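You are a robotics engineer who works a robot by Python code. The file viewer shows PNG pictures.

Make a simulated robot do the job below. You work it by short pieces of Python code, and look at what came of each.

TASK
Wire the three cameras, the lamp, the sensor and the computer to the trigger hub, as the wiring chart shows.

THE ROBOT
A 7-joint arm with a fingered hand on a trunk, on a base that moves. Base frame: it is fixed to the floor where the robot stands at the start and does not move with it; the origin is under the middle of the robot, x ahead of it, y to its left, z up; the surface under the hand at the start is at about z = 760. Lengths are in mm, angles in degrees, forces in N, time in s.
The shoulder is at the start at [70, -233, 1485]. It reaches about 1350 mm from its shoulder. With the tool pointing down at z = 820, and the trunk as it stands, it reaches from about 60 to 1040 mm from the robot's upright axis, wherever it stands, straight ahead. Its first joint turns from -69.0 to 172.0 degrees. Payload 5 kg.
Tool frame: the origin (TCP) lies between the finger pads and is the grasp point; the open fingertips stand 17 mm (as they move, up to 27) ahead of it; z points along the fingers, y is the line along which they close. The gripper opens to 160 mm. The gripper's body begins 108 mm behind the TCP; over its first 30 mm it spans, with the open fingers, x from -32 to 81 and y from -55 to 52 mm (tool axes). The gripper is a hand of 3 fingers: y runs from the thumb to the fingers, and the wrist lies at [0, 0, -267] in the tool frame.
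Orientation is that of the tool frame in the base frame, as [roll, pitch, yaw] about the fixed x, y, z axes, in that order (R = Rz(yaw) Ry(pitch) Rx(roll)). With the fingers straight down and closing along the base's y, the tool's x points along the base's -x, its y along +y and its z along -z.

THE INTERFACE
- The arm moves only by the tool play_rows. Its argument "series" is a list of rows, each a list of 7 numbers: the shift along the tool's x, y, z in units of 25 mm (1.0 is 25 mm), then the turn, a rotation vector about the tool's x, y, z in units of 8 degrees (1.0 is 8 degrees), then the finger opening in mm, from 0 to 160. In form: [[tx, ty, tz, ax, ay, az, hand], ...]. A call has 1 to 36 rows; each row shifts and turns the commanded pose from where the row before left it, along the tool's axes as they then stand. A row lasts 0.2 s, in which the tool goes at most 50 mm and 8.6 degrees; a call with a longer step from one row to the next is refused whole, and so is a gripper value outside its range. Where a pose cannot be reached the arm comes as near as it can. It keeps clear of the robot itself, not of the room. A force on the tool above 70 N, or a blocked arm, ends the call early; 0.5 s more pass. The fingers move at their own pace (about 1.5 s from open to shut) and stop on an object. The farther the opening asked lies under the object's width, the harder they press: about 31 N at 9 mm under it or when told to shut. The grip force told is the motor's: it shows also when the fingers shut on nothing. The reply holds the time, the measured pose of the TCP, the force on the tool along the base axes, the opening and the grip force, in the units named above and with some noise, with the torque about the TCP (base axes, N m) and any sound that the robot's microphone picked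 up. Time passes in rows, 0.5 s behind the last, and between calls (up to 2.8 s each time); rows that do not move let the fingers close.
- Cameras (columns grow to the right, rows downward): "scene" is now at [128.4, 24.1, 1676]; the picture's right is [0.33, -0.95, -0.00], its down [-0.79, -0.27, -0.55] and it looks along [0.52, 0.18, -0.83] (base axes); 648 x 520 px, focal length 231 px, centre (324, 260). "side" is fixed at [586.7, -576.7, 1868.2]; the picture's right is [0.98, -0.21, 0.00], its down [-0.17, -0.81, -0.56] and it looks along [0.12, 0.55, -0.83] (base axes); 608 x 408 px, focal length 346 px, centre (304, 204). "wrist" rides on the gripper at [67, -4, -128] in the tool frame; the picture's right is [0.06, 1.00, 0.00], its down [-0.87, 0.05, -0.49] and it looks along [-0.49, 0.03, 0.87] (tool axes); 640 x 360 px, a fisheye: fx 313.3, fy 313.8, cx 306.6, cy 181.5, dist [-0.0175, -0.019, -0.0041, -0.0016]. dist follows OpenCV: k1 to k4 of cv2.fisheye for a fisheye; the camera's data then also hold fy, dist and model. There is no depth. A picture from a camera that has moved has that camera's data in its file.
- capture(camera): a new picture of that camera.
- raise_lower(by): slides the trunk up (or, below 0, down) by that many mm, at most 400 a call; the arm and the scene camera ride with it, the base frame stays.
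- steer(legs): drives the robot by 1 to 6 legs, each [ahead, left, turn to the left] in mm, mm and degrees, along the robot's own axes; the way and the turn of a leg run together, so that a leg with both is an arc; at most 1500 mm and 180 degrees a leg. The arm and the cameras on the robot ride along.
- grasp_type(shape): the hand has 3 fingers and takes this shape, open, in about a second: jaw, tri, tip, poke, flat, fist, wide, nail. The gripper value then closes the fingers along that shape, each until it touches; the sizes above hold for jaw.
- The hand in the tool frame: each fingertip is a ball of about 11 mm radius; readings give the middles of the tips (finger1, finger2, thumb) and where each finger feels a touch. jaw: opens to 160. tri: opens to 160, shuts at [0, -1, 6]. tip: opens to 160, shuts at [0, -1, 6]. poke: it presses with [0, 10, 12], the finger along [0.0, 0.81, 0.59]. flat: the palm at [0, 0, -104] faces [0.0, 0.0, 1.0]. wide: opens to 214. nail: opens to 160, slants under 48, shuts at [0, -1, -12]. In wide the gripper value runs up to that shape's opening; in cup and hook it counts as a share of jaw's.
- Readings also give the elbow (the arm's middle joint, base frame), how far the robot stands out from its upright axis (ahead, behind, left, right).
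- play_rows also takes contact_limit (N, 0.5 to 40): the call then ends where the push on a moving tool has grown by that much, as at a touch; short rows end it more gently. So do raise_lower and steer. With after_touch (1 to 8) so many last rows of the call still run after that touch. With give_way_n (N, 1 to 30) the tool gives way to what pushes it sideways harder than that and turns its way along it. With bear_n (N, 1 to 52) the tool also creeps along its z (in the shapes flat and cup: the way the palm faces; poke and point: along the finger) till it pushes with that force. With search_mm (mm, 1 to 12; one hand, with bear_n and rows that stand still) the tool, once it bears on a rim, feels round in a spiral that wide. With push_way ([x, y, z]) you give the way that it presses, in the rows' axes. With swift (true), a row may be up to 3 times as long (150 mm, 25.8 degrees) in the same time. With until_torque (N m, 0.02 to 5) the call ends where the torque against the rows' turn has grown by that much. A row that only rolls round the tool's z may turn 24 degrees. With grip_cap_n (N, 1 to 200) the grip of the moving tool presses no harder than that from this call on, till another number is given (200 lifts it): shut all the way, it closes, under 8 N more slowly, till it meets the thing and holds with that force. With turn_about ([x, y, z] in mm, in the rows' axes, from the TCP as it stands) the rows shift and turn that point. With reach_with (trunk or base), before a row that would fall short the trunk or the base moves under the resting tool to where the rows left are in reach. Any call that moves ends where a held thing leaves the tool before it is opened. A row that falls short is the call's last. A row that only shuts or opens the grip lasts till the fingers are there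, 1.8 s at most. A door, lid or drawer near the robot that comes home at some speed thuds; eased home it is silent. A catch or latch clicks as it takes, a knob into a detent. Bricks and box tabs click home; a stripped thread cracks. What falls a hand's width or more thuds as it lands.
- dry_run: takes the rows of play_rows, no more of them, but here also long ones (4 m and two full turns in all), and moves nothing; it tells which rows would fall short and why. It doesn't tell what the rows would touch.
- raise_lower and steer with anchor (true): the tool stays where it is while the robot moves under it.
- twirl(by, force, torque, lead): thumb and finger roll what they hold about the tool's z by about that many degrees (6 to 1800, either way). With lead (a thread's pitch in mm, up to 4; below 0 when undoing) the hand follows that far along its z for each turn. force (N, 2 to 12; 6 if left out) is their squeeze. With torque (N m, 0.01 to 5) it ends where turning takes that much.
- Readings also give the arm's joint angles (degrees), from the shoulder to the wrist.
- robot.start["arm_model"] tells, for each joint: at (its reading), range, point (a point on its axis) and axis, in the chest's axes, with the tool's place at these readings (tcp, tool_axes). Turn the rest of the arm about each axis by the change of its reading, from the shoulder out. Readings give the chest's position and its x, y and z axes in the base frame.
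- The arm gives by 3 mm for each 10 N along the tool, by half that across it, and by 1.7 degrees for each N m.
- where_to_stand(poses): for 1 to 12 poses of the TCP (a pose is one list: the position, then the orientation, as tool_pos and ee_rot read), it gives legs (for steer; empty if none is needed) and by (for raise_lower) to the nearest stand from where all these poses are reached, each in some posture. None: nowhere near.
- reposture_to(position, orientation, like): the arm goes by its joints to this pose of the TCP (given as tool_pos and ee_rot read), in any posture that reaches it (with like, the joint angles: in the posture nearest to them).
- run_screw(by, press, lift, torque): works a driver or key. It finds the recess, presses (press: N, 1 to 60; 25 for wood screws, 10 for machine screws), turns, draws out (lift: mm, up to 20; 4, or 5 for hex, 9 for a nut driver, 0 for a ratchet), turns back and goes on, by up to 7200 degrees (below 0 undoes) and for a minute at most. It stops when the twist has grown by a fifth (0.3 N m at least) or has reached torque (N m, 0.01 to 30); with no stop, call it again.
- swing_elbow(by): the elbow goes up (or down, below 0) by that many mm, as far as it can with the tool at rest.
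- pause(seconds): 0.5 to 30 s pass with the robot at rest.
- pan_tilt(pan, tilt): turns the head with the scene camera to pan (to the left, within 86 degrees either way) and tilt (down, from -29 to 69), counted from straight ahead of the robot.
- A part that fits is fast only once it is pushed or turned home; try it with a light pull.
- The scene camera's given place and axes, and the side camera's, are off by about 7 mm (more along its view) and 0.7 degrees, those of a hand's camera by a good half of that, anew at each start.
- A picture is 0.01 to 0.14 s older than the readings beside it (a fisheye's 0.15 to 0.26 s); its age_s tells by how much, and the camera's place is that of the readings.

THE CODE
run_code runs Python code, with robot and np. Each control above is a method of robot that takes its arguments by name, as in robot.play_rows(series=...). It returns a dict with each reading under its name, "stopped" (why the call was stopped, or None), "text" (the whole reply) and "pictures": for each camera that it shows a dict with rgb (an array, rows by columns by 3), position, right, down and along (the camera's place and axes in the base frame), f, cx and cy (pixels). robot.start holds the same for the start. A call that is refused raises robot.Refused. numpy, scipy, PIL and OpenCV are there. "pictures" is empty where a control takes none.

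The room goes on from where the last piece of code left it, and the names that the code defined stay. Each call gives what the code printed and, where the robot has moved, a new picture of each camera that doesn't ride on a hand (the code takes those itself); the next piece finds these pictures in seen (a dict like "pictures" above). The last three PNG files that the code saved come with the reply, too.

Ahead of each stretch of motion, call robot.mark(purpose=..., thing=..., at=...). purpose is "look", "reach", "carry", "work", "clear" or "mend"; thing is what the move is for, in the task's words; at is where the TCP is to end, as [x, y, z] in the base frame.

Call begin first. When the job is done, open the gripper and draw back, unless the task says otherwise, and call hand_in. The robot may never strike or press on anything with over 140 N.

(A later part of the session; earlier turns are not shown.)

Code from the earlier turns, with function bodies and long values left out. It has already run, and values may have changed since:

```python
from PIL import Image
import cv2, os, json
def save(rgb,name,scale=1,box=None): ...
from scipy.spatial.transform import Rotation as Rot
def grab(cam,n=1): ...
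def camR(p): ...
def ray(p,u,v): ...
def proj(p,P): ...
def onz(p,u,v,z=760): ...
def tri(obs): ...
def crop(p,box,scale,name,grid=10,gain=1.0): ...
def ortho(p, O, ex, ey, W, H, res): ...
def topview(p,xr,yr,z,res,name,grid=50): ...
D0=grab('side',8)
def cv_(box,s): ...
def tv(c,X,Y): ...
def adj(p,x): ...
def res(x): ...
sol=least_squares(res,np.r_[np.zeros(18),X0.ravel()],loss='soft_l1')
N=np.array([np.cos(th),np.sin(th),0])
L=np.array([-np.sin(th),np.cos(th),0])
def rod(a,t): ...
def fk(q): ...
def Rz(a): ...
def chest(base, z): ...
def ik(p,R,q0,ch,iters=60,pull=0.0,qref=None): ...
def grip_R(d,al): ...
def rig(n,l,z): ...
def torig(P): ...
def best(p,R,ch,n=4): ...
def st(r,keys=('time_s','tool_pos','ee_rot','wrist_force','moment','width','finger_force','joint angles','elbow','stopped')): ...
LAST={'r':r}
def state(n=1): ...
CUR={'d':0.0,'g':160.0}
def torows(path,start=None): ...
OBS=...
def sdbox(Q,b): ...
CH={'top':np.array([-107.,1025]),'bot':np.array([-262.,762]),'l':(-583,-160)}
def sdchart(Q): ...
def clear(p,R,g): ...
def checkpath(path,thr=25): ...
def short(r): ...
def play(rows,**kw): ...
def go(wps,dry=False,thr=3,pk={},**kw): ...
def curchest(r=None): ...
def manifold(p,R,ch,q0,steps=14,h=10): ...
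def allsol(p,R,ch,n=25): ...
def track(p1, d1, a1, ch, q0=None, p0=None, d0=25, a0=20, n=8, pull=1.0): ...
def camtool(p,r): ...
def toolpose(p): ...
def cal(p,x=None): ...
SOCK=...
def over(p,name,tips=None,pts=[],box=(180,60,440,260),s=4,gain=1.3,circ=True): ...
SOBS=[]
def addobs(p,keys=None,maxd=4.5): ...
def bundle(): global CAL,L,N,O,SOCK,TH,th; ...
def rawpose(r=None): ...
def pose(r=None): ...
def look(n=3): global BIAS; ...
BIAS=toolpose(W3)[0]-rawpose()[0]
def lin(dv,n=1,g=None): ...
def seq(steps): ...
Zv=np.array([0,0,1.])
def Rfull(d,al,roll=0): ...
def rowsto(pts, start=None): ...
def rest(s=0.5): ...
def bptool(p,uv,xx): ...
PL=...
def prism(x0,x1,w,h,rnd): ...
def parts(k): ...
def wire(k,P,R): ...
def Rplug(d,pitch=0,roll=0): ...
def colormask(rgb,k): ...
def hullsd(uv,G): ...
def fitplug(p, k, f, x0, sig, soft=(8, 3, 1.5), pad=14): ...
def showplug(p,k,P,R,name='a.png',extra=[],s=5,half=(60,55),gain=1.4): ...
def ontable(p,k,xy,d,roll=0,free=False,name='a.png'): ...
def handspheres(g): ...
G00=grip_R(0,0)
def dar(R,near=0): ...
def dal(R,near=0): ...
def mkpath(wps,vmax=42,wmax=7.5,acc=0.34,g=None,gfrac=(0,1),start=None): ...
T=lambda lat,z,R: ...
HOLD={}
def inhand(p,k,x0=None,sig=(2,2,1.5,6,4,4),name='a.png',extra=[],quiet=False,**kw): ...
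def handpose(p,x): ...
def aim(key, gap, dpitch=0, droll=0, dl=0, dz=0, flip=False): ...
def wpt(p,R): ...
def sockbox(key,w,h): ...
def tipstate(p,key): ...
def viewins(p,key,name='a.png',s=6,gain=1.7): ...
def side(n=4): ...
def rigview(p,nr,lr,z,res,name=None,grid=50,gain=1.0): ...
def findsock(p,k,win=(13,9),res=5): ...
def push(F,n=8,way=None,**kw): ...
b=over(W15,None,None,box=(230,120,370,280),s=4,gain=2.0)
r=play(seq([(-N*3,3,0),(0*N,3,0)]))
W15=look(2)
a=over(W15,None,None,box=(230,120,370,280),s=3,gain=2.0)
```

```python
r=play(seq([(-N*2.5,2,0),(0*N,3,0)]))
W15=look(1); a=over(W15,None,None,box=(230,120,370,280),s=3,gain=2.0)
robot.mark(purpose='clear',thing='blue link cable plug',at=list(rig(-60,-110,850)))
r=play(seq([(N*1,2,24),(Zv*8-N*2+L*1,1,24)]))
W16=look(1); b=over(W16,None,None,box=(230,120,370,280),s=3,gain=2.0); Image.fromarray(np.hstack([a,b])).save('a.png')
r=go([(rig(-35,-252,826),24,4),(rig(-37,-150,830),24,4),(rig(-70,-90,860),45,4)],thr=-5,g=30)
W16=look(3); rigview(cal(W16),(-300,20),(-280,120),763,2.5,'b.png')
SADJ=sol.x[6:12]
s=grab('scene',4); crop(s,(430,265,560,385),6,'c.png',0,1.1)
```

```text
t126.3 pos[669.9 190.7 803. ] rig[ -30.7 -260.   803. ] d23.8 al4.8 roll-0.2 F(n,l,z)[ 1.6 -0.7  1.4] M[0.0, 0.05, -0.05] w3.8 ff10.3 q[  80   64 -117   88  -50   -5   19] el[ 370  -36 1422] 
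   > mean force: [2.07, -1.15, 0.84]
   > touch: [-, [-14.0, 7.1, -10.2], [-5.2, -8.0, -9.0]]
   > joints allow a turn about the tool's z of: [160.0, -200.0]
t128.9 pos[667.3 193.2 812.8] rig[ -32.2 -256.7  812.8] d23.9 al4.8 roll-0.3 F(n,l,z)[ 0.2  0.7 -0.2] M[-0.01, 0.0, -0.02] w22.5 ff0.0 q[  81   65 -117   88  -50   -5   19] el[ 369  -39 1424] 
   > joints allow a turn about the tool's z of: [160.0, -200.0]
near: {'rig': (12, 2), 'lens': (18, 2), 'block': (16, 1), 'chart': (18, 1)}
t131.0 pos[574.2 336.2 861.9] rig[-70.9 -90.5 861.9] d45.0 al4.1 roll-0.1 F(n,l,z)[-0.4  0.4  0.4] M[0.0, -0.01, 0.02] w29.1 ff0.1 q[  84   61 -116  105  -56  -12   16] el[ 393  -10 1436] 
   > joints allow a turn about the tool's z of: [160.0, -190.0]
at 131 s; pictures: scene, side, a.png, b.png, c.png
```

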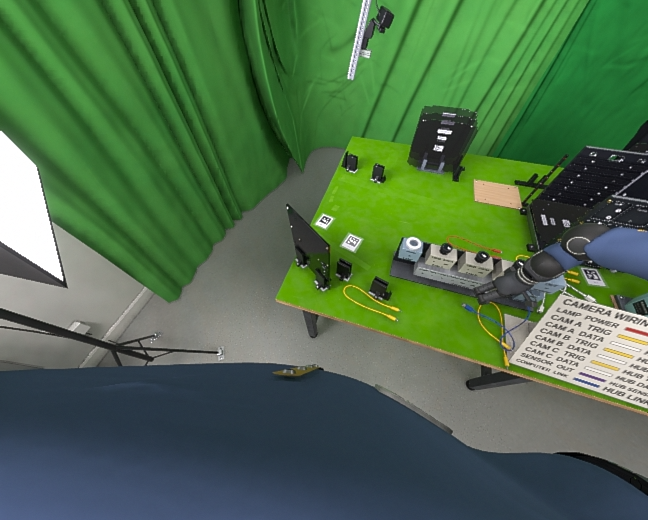

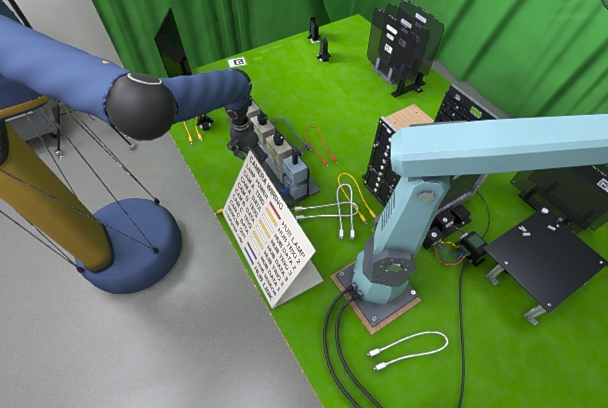

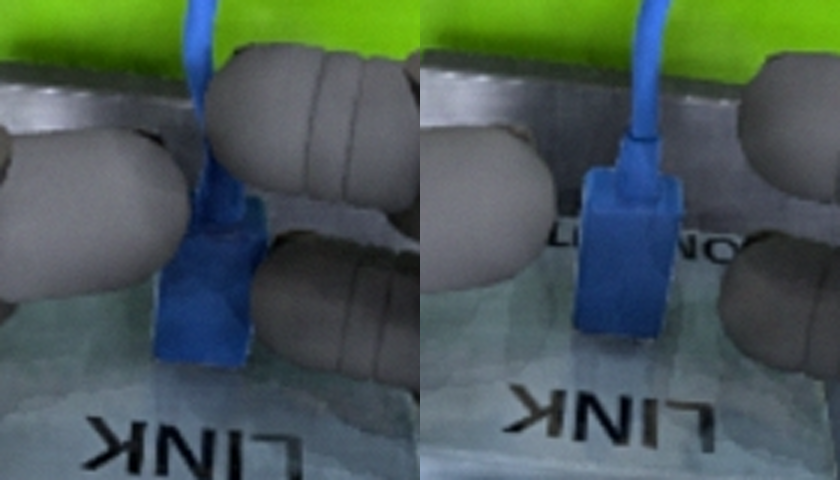

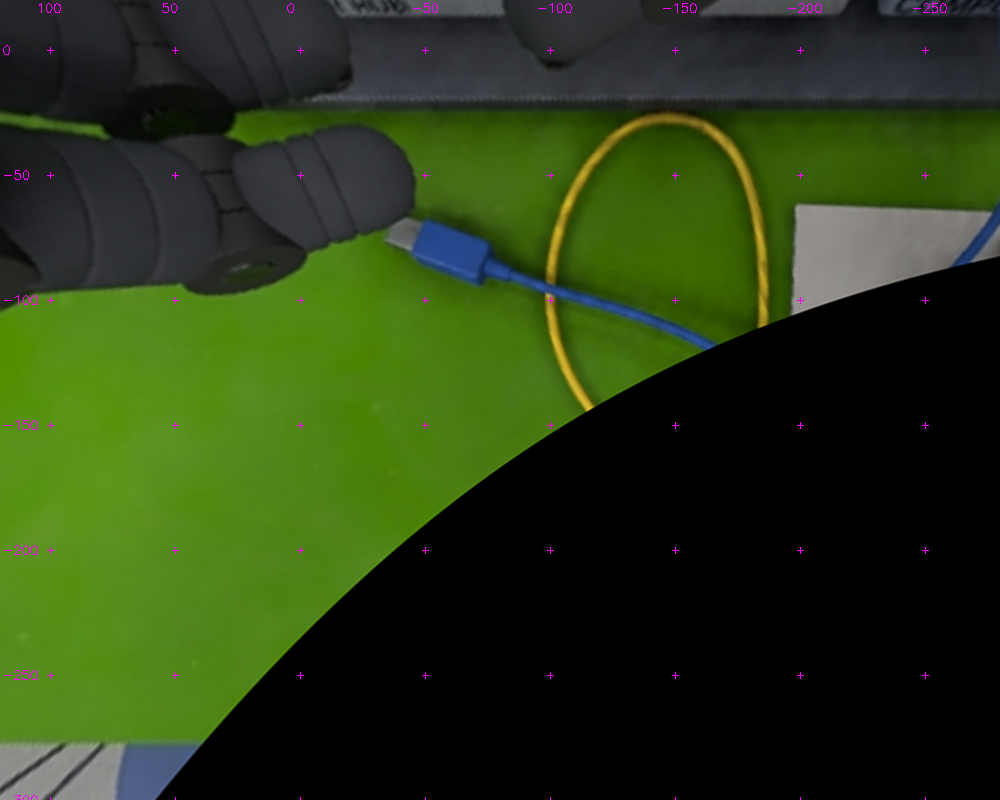

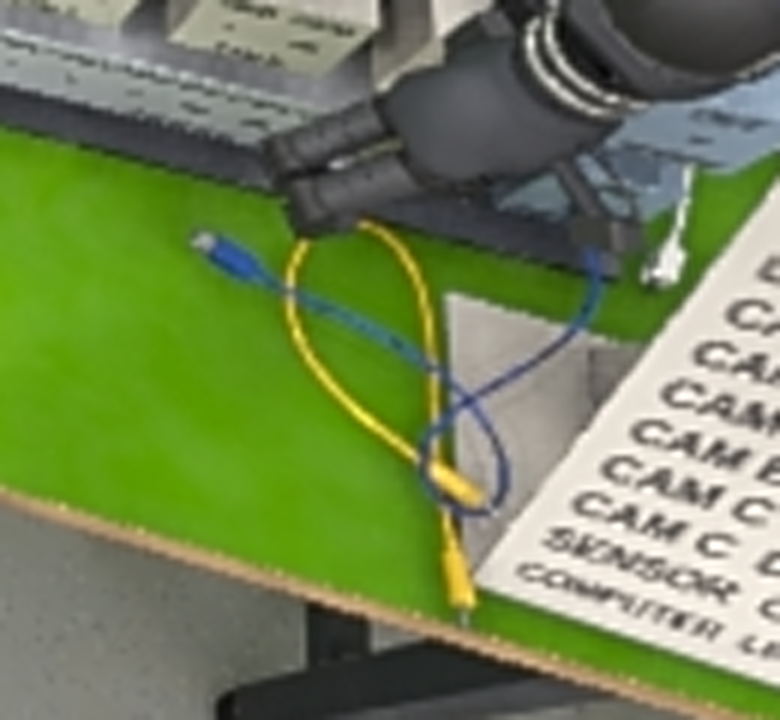

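```python
CH.update(l=(-622,-197)); OBS['block']=(-200,-70,-540,-280,760,906)
PB,dB=ontable(W16,'blue',rig(-80,-61,0)[:2],92,name=None)
def grasppose(P,d,back,al=3,z=759.5,roll=0):
    R=Rfull(d,al,roll); c=P*[1,1,0]-Rplug(d)[:,0]*back
    return c-(R@np.array([0,-1.0,-6]))*[1,1,0]+Zv*z,R
pg,Rg=grasppose(PB,dB,24.5); print(clear(pg,Rg,26)['rig'])
robot.mark(purpose='reach',thing='blue link cable plug',at=list(pg))
r=go([(pg+Zv*24-N*4,dB,3)],g=27,thr=0)
W8=look(3); PB,dB=ontable(W8,'blue',(PB-Rplug(dB)[:,0]*13.7)[:2],dB)
```

```text
blue mid [554.6 359.5  89.1] front [554.8 373.2 764.8] rms 0.151
10.117838584622412
near: {'rig': (14, 7)}
t133.0 pos[549.  348.7 781.4] rig[-90.4 -70.2 781.4] d89.3 al3.0 roll0.5 F(n,l,z)[ 0.4  0.5 -0.7] M[-0.02, -0.01, 0.0] w27.4 ff0.0 q[  82   56 -124  101  -48  -10  -28] el[ 418   26 1419] 
   > joints allow a turn about the tool's z of: [210.0, -150.0]
blue mid [554.5 360.9  88.6] front [554.8 374.6 764.8] rms 0.151
at 133 s; pictures: scene, side, a.png
```

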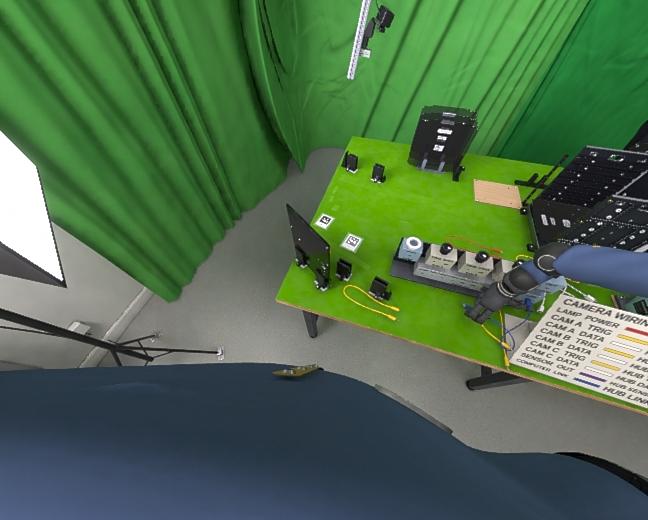

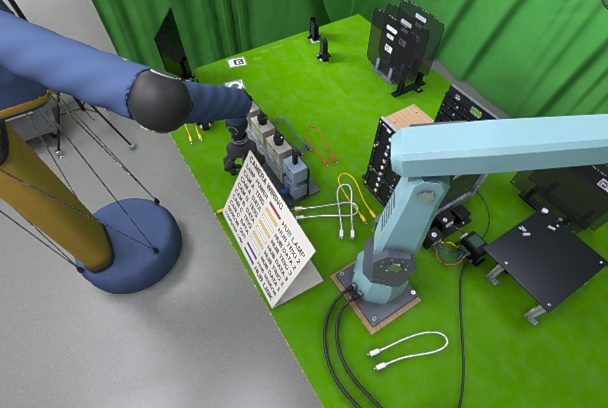

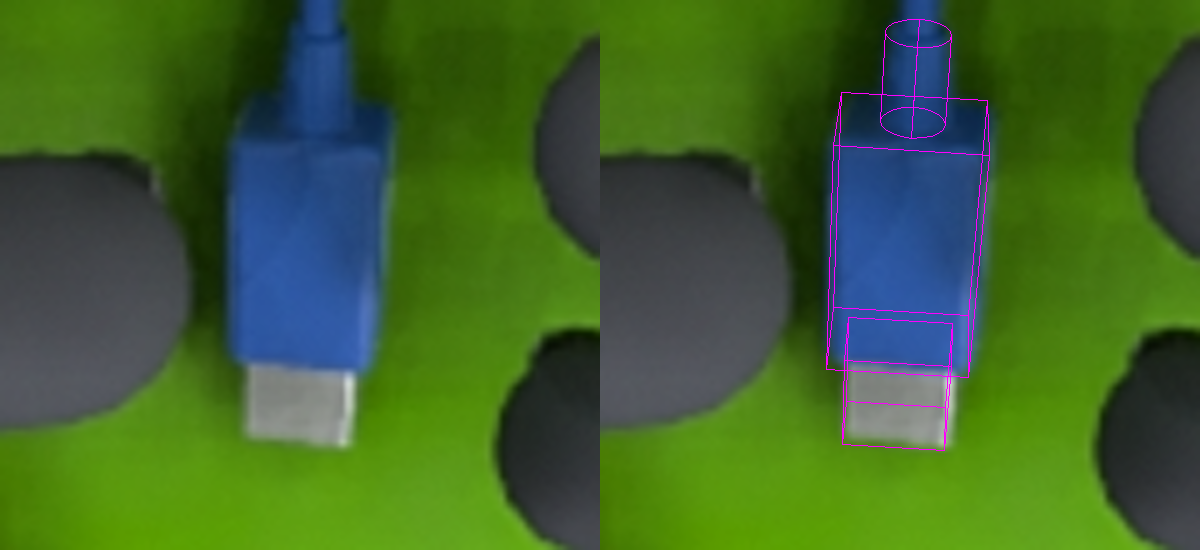

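```python
PL['blue']['w']=15.9; PL['blue']['L']=27.0
def pick(k,P,d,back,al=3,g=None,cap=16,lift=30,roll=0,dyaw=0):
    pg,Rg=grasppose(P,d+dyaw,back,al,761.0,roll); g=CUR['g'] if g is None else g; p,R=pose()
    r=play(rowsto([(pg+Zv*max(6,(p[2]-pg[2])*0.45),Rg,g,2),(pg,Rg,g,2)]))
    r=play(lin([0,0,0],3),bear_n=3); Wp=look(1); t,R=Wp['tool']
    Pp,dp=ontable(Wp,k,(P-Rplug(d)[:,0]*PL[k]['L']/2)[:2],d,name=None,roll=HOLD.get('roll',0))
    xt=np.r_[R.T@(Pp-t),Rot.from_matrix(G00@R.T@Rplug(dp)).as_euler('ZYX',degrees=True)]; print('as on table',xt.round(1),'z',t[2].round(1))
    r=play(lin([0,0,0],1,0),bear_n=3,grip_cap_n=5)
    r=play(seq([(0*Zv,1,0),(Zv*14,2,0),(Zv*(lift-14),1,0)]),grip_cap_n=cap); print(r['fingertips'])
    HOLD.update(k=k,xt=xt,Wp=Wp); return r
robot.mark(purpose='reach',thing='blue link cable plug',at=list(grasppose(PB,dB,24.5)[0]))
r=pick('blue',PB,dB,24.5,g=25)
W12=look(3); x0=HOLD['xt'].copy(); x0[1]=-1.5; x0[3]=-3; x0[2]-=0.7
HOLD['x']=inhand(W12,'blue',x0,sig=(2,2,0.3,6,0.3,0.3),s=6,half=(45,55),gain=1.8)
```

```text
t134.1 pos[554.  349.4 762.5] rig[-85.5 -71.2 762.5] d88.7 al3.0 roll-0.2 F(n,l,z)[-0.8 -0.5 -0.2] M[0.0, 0.0, -0.01] w25.4 ff0.0 q[  80   55 -124   99  -47  -11  -28] el[ 423   35 1404] 
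   > joints allow a turn about the tool's z of: [210.0, -150.0]
t135.2 pos[554.7 349.  759.6] rig[-85.  -71.8 759.6] d88.7 al3.0 roll-0.2 F(n,l,z)[0.1 0.7 0.1] M[-0.03, 0.0, 0.0] w25.4 ff0.1 q[  80   55 -124   99  -46  -11  -28] el[ 419   36 1401] 
   > mean force: [-0.03, 0.03, -0.23]
   > touch: [[21.0, 16.2, -1.6], -, -]
   > joints allow a turn about the tool's z of: [210.0, -150.0]
blue mid [554.7 359.9  87.4] front [555.3 373.4 764.8] rms 0.148
as on table [-24.5  -0.8  -3.   -1.2   3.1   0.2] z 760.5
t136.9 pos[553.1 349.6 758.9] rig[-86.3 -70.7 758.9] d88.7 al3.0 roll-0.2 F(n,l,z)[0.8 0.4 3.5] M[-0.04, 0.05, 0.02] w9.3 ff4.2 q[  80   55 -124   99  -46  -11  -28] el[ 425   36 1399] 
   > touch: [[15.3, 6.1, -6.1], [-14.3, 8.1, -12.0], [0.3, -9.0, -12.9]]
   > joints allow a turn about the tool's z of: [210.0, -150.0]
t138.3 pos[553.  350.1 787.6] rig[-86.2 -70.2 787.6] d88.6 al3.1 roll-0.2 F(n,l,z)[ 0.3  0.4 -0.5] M[-0.01, 0.01, -0.01] w7.5 ff16.0 q[  82   56 -123  101  -49  -11  -27] el[ 417   26 1417] 
   > touch: [[13.5, 2.4, -9.2], [-14.9, 8.3, -12.1], [-0.1, -7.5, -11.3]]
   > joints allow a turn about the tool's z of: [200.0, -150.0]
[[14.8, 10.2, -11.3], [-15.4, 15.5, -12.2], [-0.3, -17.1, -13.6]]
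in hand [-26.2  -0.2  -3.6   1.2   3.2   0.2] rms 0.059
at 139 s; pictures: scene, side, a.png
```

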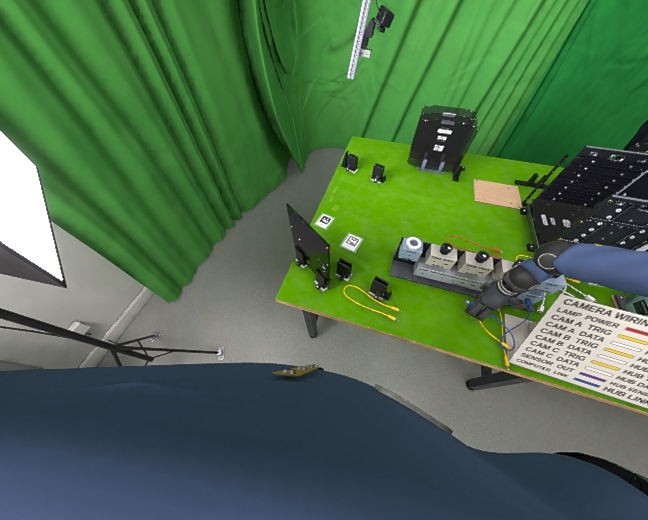

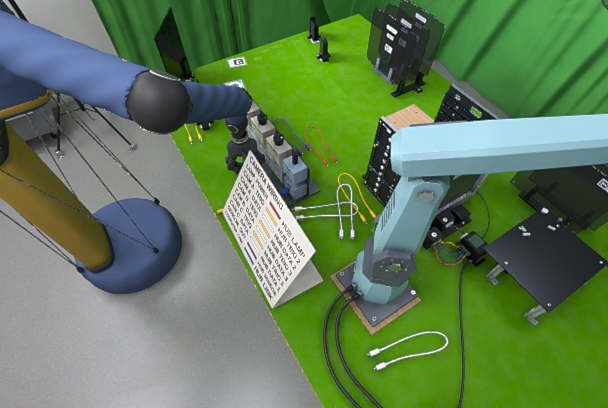

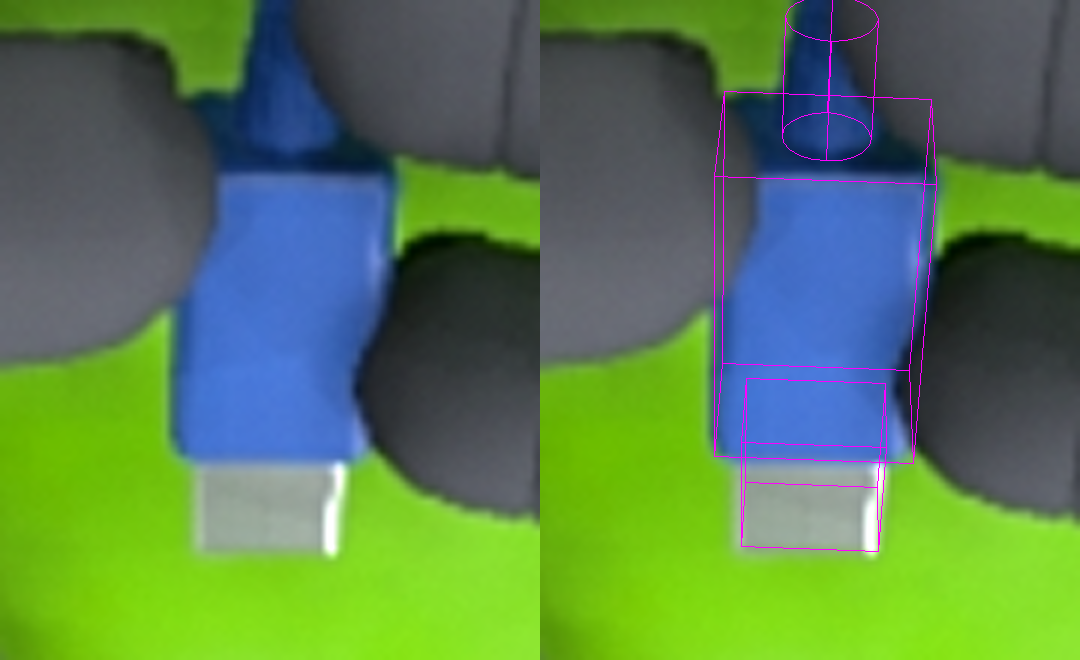

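```python
HOLD['x']=np.array([-25.5,-0.5,-4.8,1.0,3,0])
pa,Ra=aim('hLINK',9,1.5)
robot.mark(purpose='carry',thing='blue link cable plug to the hub LINK socket',at=list(pa))
r=go([(rig(-68,-115,812),45,4),(rig(-52,-160,806),22,4.5),wpt(pa,Ra)])
W14=look(3); e=tipstate(W14,'hLINK'); viewins(W14,'hLINK'); f=findsock(W14,'hLINK'); print(f)
```

```text
near: {'rig': (16, 0), 'chart': (11, 11)}
t141.6 pos[627.  261.3 803.2] rig[ -46.9 -179.   803.2] d18.8 al4.6 roll0.0 F(n,l,z)[ 0.4  0.5 -0.6] M[0.01, 0.01, 0.02] w7.5 ff16.0 q[  78   62 -114   95  -52  -11   31] el[ 378  -23 1407] 
   > touch: [[13.6, 2.6, -9.4], [-15.0, 7.7, -11.0], [0.2, -7.5, -10.4]]
   > joints allow a turn about the tool's z of: [150.0, -210.0]
tip n -9.9 dl -1.0 dz 0.4  yaw/pitch/roll [-0.3 -1.5 -0.1]
(array([291.33665338, 259.04164485]), (-5.3, 2.06), (12.8, 9.0))
at 142 s; pictures: scene, side, a.png
```

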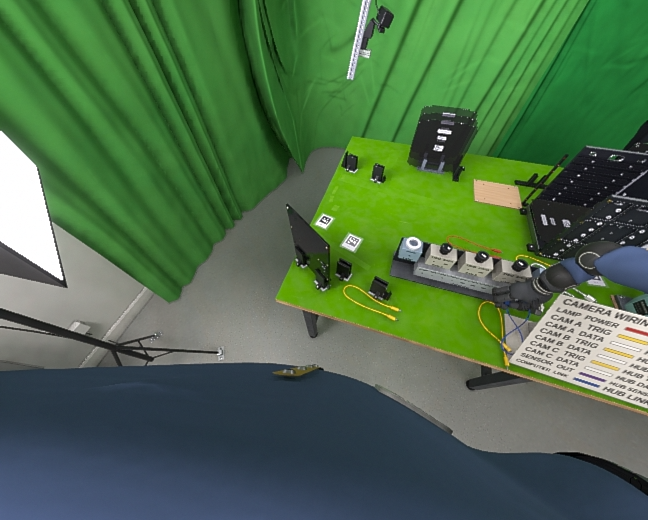

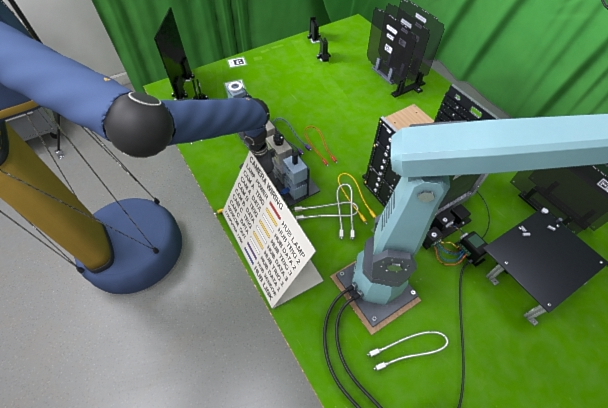

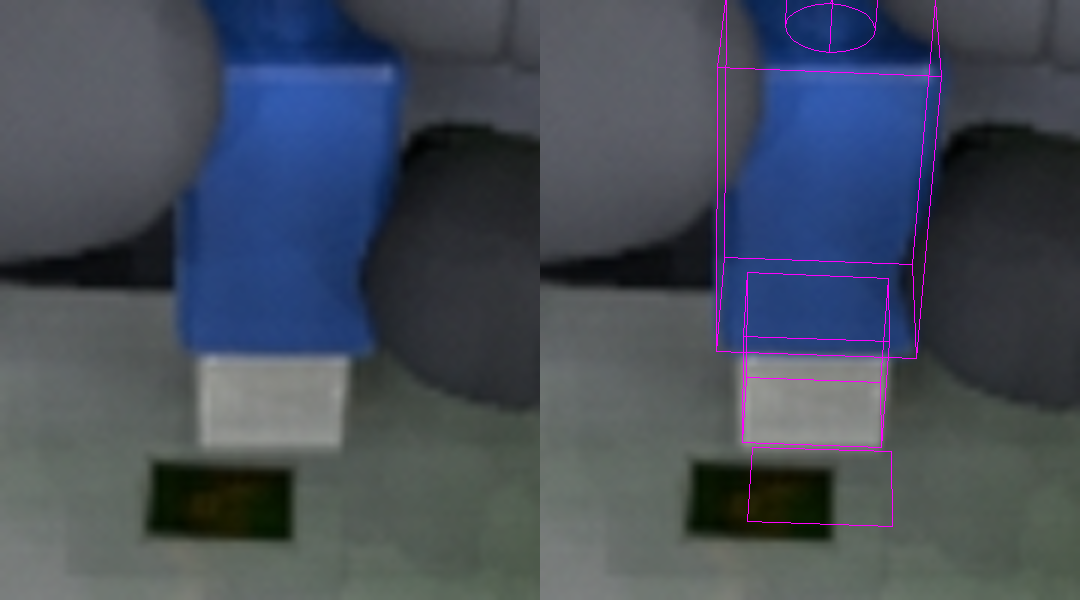

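```python
Wold=[p for p,k,_ in SOBS if k=='hSEN'][-1]
for nm,p in (('before',Wold),('W16',W16),('now',W14)):
    print(nm,[(k,findsock(p,k,win=(14,9))[1]) for k in SOCK if findsock(p,k,win=(14,9))])
a=ortho(cal(Wold),rig(0,160,850),-L,[0,0,-1],480,80,3);b=ortho(cal(W14),rig(0,160,850),-L,[0,0,-1],480,80,3)
Image.fromarray(np.clip(np.vstack([a,b])*1.5,0,255).astype(np.uint8)).save('a.png')
D2=grab('side',6)
a=np.clip(D0['rgb'][140:215,260:330],0,255).astype(np.uint8); b=np.clip(D2['rgb'][140:215,260:330],0,255).astype(np.uint8)
Image.fromarray(cv2.resize(np.hstack([a,b,np.clip(128+2*(a.astype(int)-b),0,255).astype(np.uint8)]),None,fx=6,fy=6,interpolation=cv2.INTER_CUBIC)).save('b.png')
```

```text
before [('hLAMP', (-2.94, 1.42)), ('hT1', (-2.7, 1.43)), ('hT2', (-2.48, 1.53)), ('hD3', (-1.28, 1.59)), ('hSEN', (-0.75, 1.8)), ('hLINK', (4.43, 2.28))]
W16 [('hT2', (10.44, 7.6)), ('hT3', (-0.49, 0.05)), ('hD1', (-0.54, 0.14)), ('hD2', (-0.49, 0.28)), ('hD3', (5.01, 2.81)), ('hLINK', (0.17, 0.48)), ('BD', (-0.32, 0.15)), ('CT', (-0.02, 0.17))]
now [('hD1', (-8.62, 4.64)), ('hSEN', (-6.58, 2.71)), ('hLINK', (-5.3, 2.05)), ('COMP', (9.32, -1.68))]
at 142 s; pictures: a.png, b.png
```

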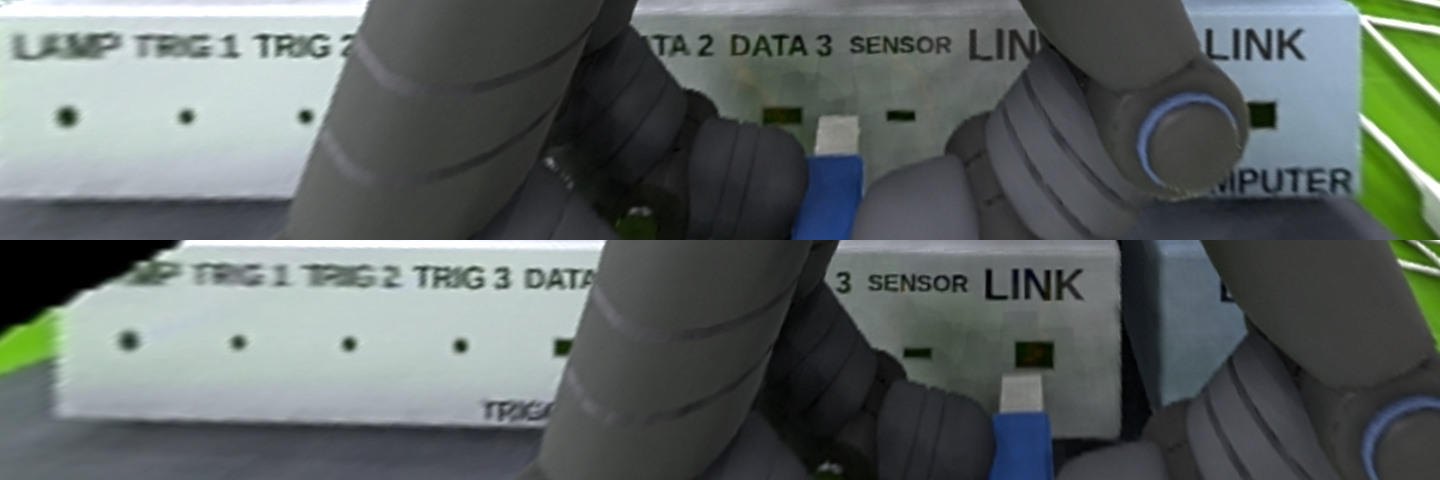

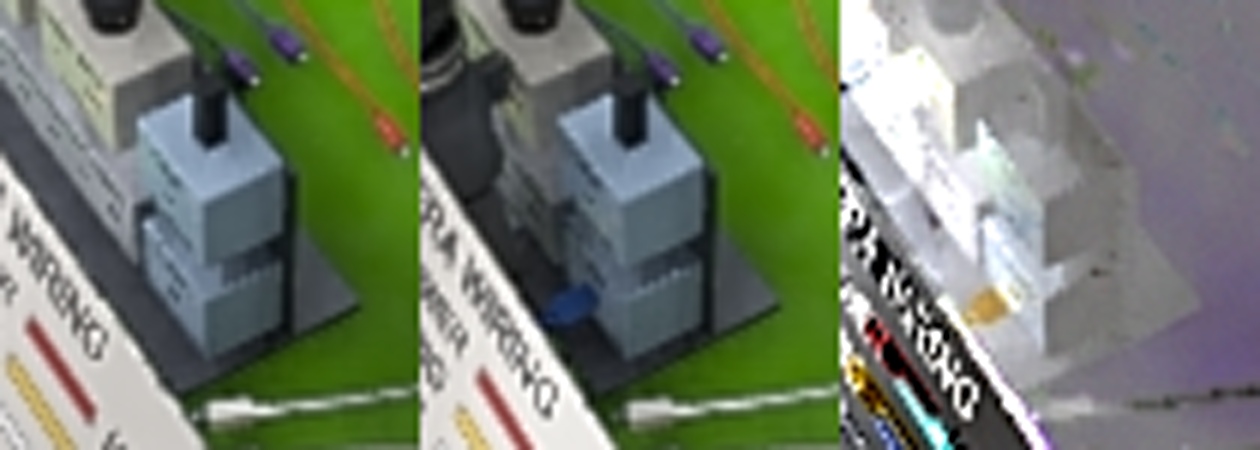

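```python
def look(n=3,settle=True):
    global BIAS
    if settle: LAST['r']=robot.pause(seconds=0.5)
    p=grab('wrist',n); p['tool']=toolpose(p); BIAS=p['tool'][0]-rawpose()[0]; p['tips']=LAST['r'].get('fingertips'); return p
W14=look(3); e=tipstate(W14,'hLINK'); viewins(W14,'hLINK')
print([(k,findsock(W14,k)[1]) for k in SOCK if findsock(W14,k)])
```

```text
tip n -10.2 dl -0.8 dz 0.2  yaw/pitch/roll [-0.2 -1.6 -0.2]
[('hLAMP', (-3.87, 1.54)), ('hT1', (-3.36, 1.43)), ('hT2', (-3.15, 1.43)), ('hT3', (-2.73, 1.36)), ('hD1', (-2.61, 1.33)), ('hLINK', (-0.77, 1.2)), ('COMP', (9.03, -2.67))]
at 142 s; pictures: scene, side, a.png
```

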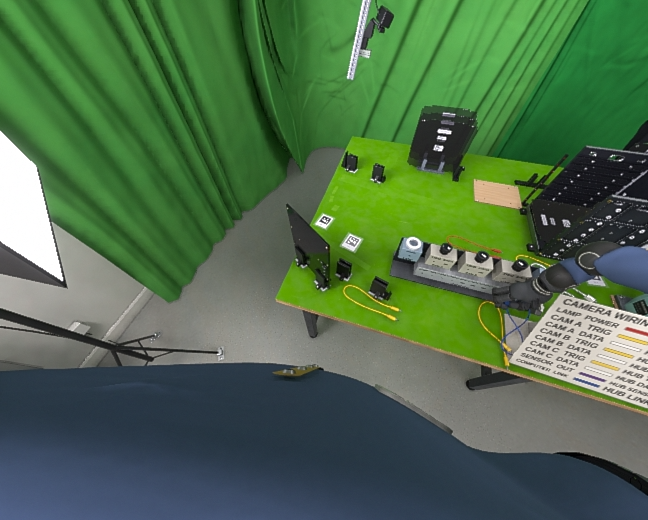

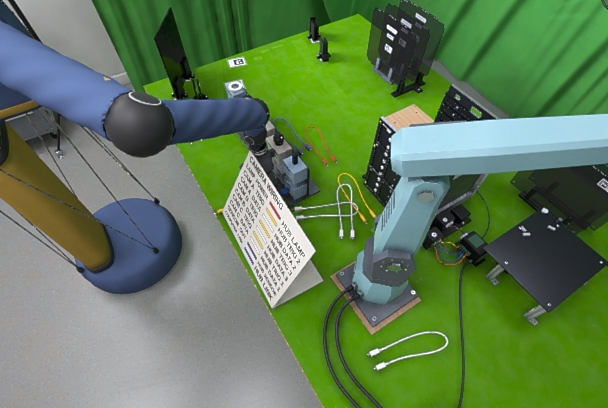

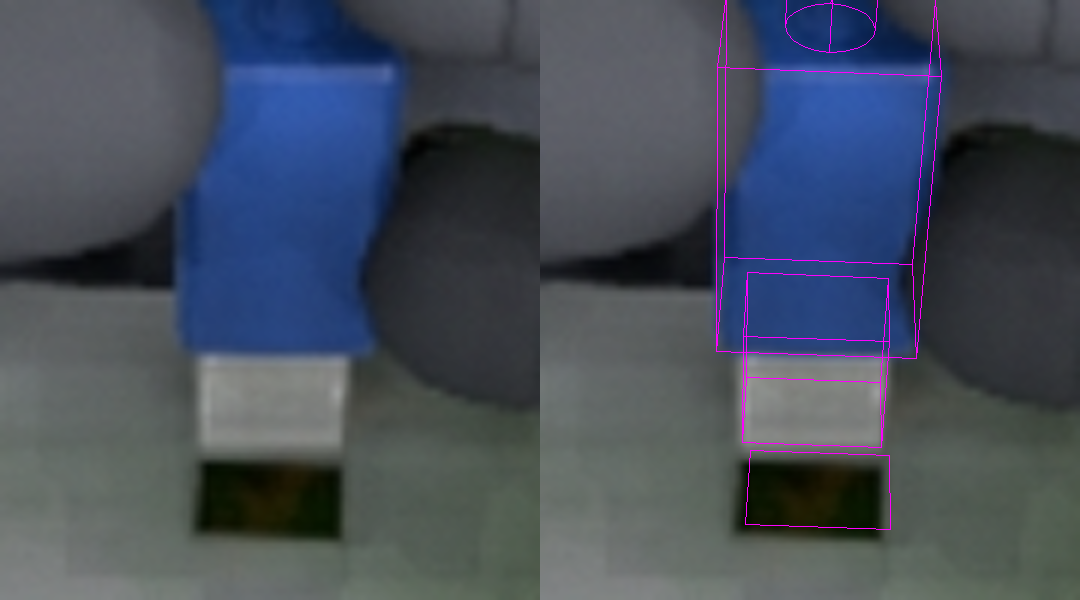

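```python
SOBS[:]=[o for o in SOBS if o[0] is not Wold]
addobs(W14,['hLAMP','hT1','hT2','hT3','hD1','hLINK']); addobs(W16,['hT3','hD1','hD2','hLINK','BD','CT'])
bundle(); e=tipstate(W14,'hLINK'); f=findsock(W14,'hLINK'); print(f)
robot.mark(purpose='work',thing='blue link cable plug into the hub LINK socket',at=list(pose()[0]+N*22))
r=play(seq([(L*(f[1][0]-e[1])+Zv*(f[1][1]*0.5-e[2])+N*(-e[0]-4),2,0),(N*12,8,0)]),contact_limit=5)
W15=look(2); e=tipstate(W15,'hLINK')
if e[0]>2:
    r=push(15,10); W15=look(2); e=tipstate(W15,'hLINK')
viewins(W15,'hLINK')
```

```text
CAL [ 2.35  0.23  1.72 -0.02 -0.38  0.03] dn 0.53 TH 20.03 lay [ 140.4  809.7  904.8 -257.8  127.6   44.1  125.1  220.5 -259.1] rms 0.59 53
[[-0.0, -0.4, 0.2], [0.2, -0.7, -0.4], [0.2, 0.5, -0.4], [-1.4, 0.5, 0.6], [0.7, -0.2, 0.1], [-0.2, 0.1, -0.1]]
tip n -11.1 dl -0.5 dz 0.2  yaw/pitch/roll [-0.3 -1.6 -0.2]
(array([299.51167997, 258.68612291]), (-0.4, 0.55), (13.2, 9.4))
t144.6 pos[641.3 265.7 802.9] rig[ -32.8 -179.7  802.9] d18.9 al4.6 roll-0.1 F(n,l,z)[ 0.   0.6 -1. ] M[-0.02, 0.04, 0.05] w7.3 ff16.4 q[  78   61 -113   93  -52  -10   30] el[ 384  -13 1406] STOP:stopped in row 10: the force on the tool changed by as much as was asked; the commanded pose now lies on the row's line, as far along as the tool got
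   > touch: [[13.2, 1.6, -9.0], [-14.6, 7.8, -11.6], [-0.8, -7.8, -13.1]]
   > joints allow a turn about the tool's z of: [150.0, -210.0]
   > stopped in row 10: the force on the tool changed by as much as was asked; the commanded pose now lies on the row's line, as far along as the tool got
tip n 4.1 dl -0.2 dz 0.3  yaw/pitch/roll [-0.2 -1.5 -0.1]
t147.3 pos[648.5 269.3 802.7] rig[ -24.8 -178.8  802.7] d18.9 al4.3 roll-0.1 F(n,l,z)[-14.4  -0.1   0.8] M[0.05, -0.12, -0.01] w7.6 ff16.2 q[  78   60 -113   92  -53  -10   30] el[ 389   -9 1405] 
   > mean force: [-10.44, -3.51, 0.27]
   > touch: [[13.5, 1.6, -8.9], [-14.6, 8.4, -12.6], [1.0, -8.7, -12.2]]
   > joints allow a turn about the tool's z of: [150.0, -210.0]
tip n 11.0 dl -1.7 dz -0.7  yaw/pitch/roll [-0.3 -1.5 -0.2]
at 148 s; pictures: scene, side, a.png
```

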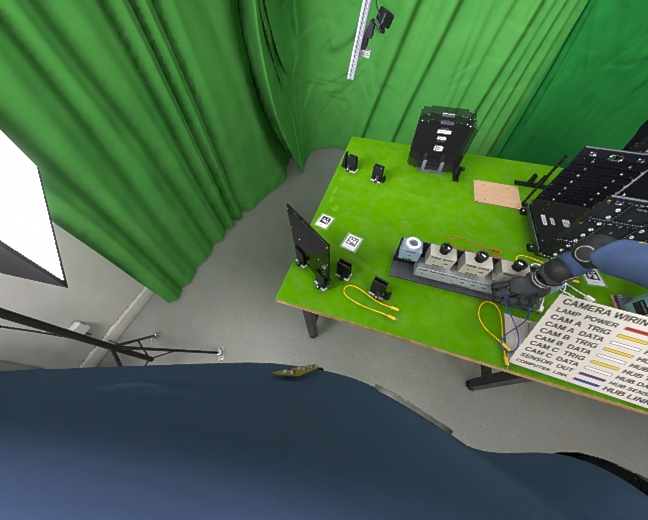

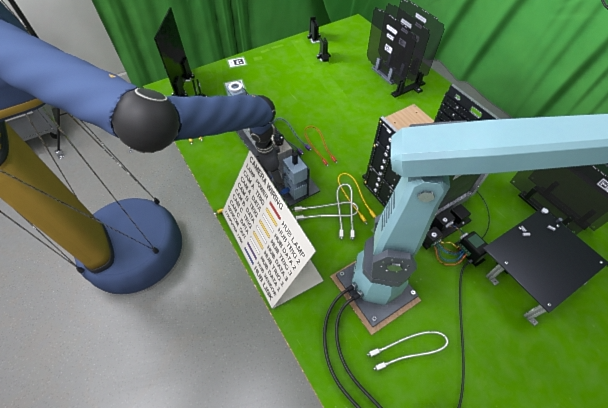

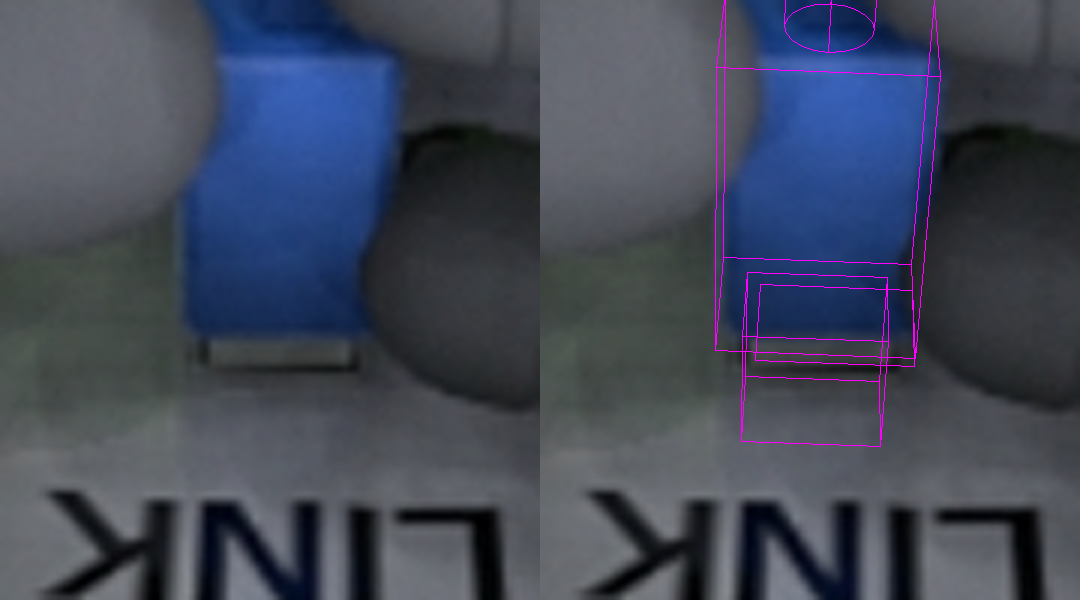

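```python
r=push(21,8,grip_cap_n=24); W15=look(2); e=tipstate(W15,'hLINK'); viewins(W15,'hLINK')
```

```text
t149.6 pos[650.4 268.  802.9] rig[ -23.4 -180.6  802.9] d19.5 al4.6 roll0.0 F(n,l,z)[-21.4   0.8   1.8] M[0.14, -0.28, 0.31] w6.8 ff23.9 q[  78   60 -113   91  -52   -9   29] el[ 392   -8 1404] 
   > mean force: [-16.59, -5.17, 0.85]
   > touch: [[14.4, 2.1, -8.6], [-16.6, 9.9, -11.3], [1.0, -8.9, -11.4]]
   > joints allow a turn about the tool's z of: [150.0, -210.0]
   > heard: snap
tip n 13.7 dl -0.3 dz -1.4  yaw/pitch/roll [ 0.3 -1.6 -0.2]
at 150 s; pictures: scene, side, a.png
```

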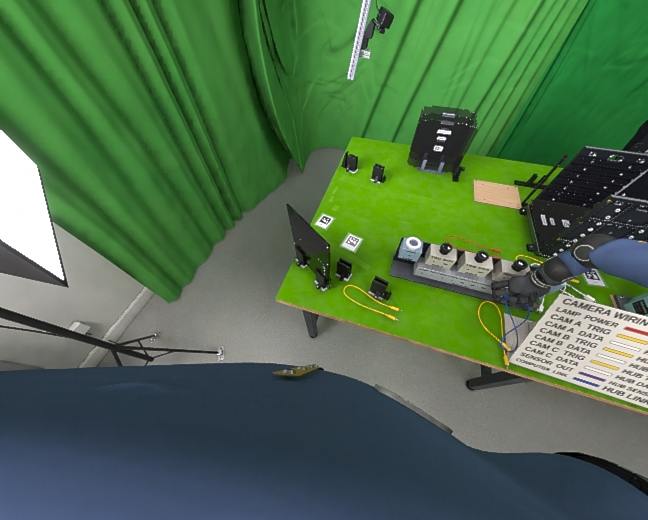

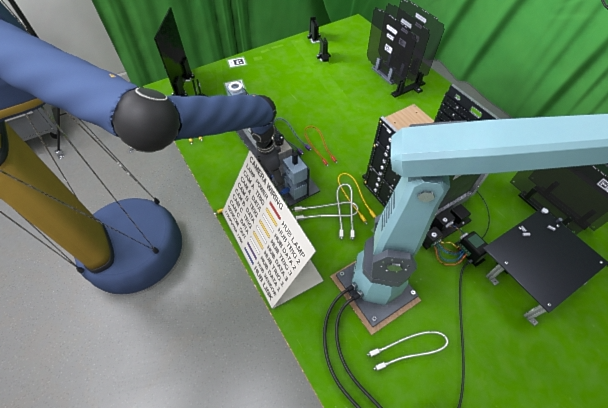

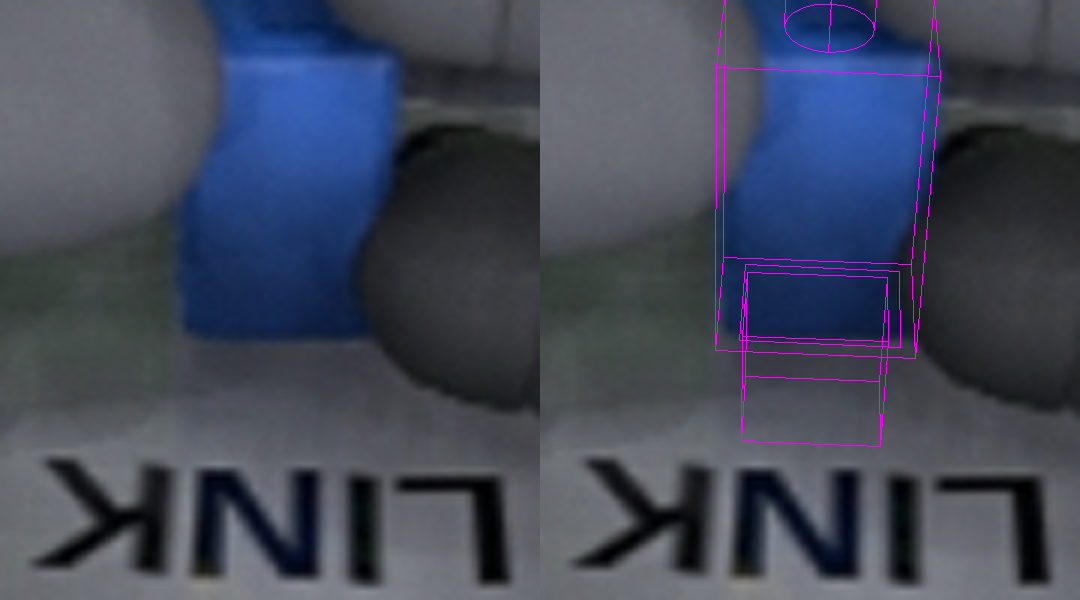

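```python
def pull(F=4,n=7): return push(F,n,way=-N)
r=pull(4,7,); Wq=look(1,False); a=over(Wq,None,None,box=(240,130,370,280),s=3,gain=1.8)
robot.mark(purpose='clear',thing='blue link cable plug',at=list(rig(-80,-100,860)))
r=play(seq([(N*1.5,2,24),(Zv*10-N*2,1,24)]))
Wq=look(1,False); b=over(Wq,None,None,box=(240,130,370,280),s=3,gain=1.8); Image.fromarray(np.hstack([a,b])).save('a.png')
r=go([(rig(-36,-172,835),20,4),(rig(-70,-120,860),15,4),(rig(-130,-95,870),10,4)],thr=0,g=24)
W16=look(3); rigview(cal(W16),(-300,20),(-300,60),763,2.5,'b.png')
s=grab('scene',4); crop(s,(430,265,560,385),6,'c.png',0,1.1)
```

```text
t151.8 pos[647.6 269.9 800.9] rig[ -25.5 -177.8  800.9] d18.8 al4.4 roll-0.1 F(n,l,z)[ 5.4 -0.3 -3.1] M[-0.04, 0.13, 0.04] w5.7 ff24.2 q[  78   61 -112   92  -53  -10   30] el[ 390   -7 1401] 
   > mean force: [2.38, 0.74, -1.69]
   > touch: [[13.2, 1.2, -8.8], [-15.9, 7.9, -11.9], [-0.4, -7.9, -10.8]]
   > joints allow a turn about the tool's z of: [150.0, -210.0]
t153.8 pos[645.1 269.9 813.5] rig[ -27.8 -177.1  813.5] d18.8 al4.7 roll-0.1 F(n,l,z)[-0.6  0.5 -0.1] M[-0.01, -0.02, 0.03] w23.8 ff0.1 q[  78   61 -112   93  -54  -10   30] el[ 388  -11 1407] 
   > joints allow a turn about the tool's z of: [150.0, -210.0]
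near: {'rig': (6, 0), 'lens': (17, 0), 'chart': (14, 1)}
t155.4 pos[520.6 311.5 870.5] rig[-130.5  -95.3  870.5] d10.0 al4.0 roll-0.2 F(n,l,z)[-0.3 -1.2  0. ] M[0.05, -0.06, 0.01] w23.8 ff0.0 q[  79   66 -110  113  -61  -19   53] el[ 358  -46 1420] 
   > joints allow a turn about the tool's z of: [120.0, -230.0]
at 156 s; pictures: scene, side, a.png, b.png, c.png
```

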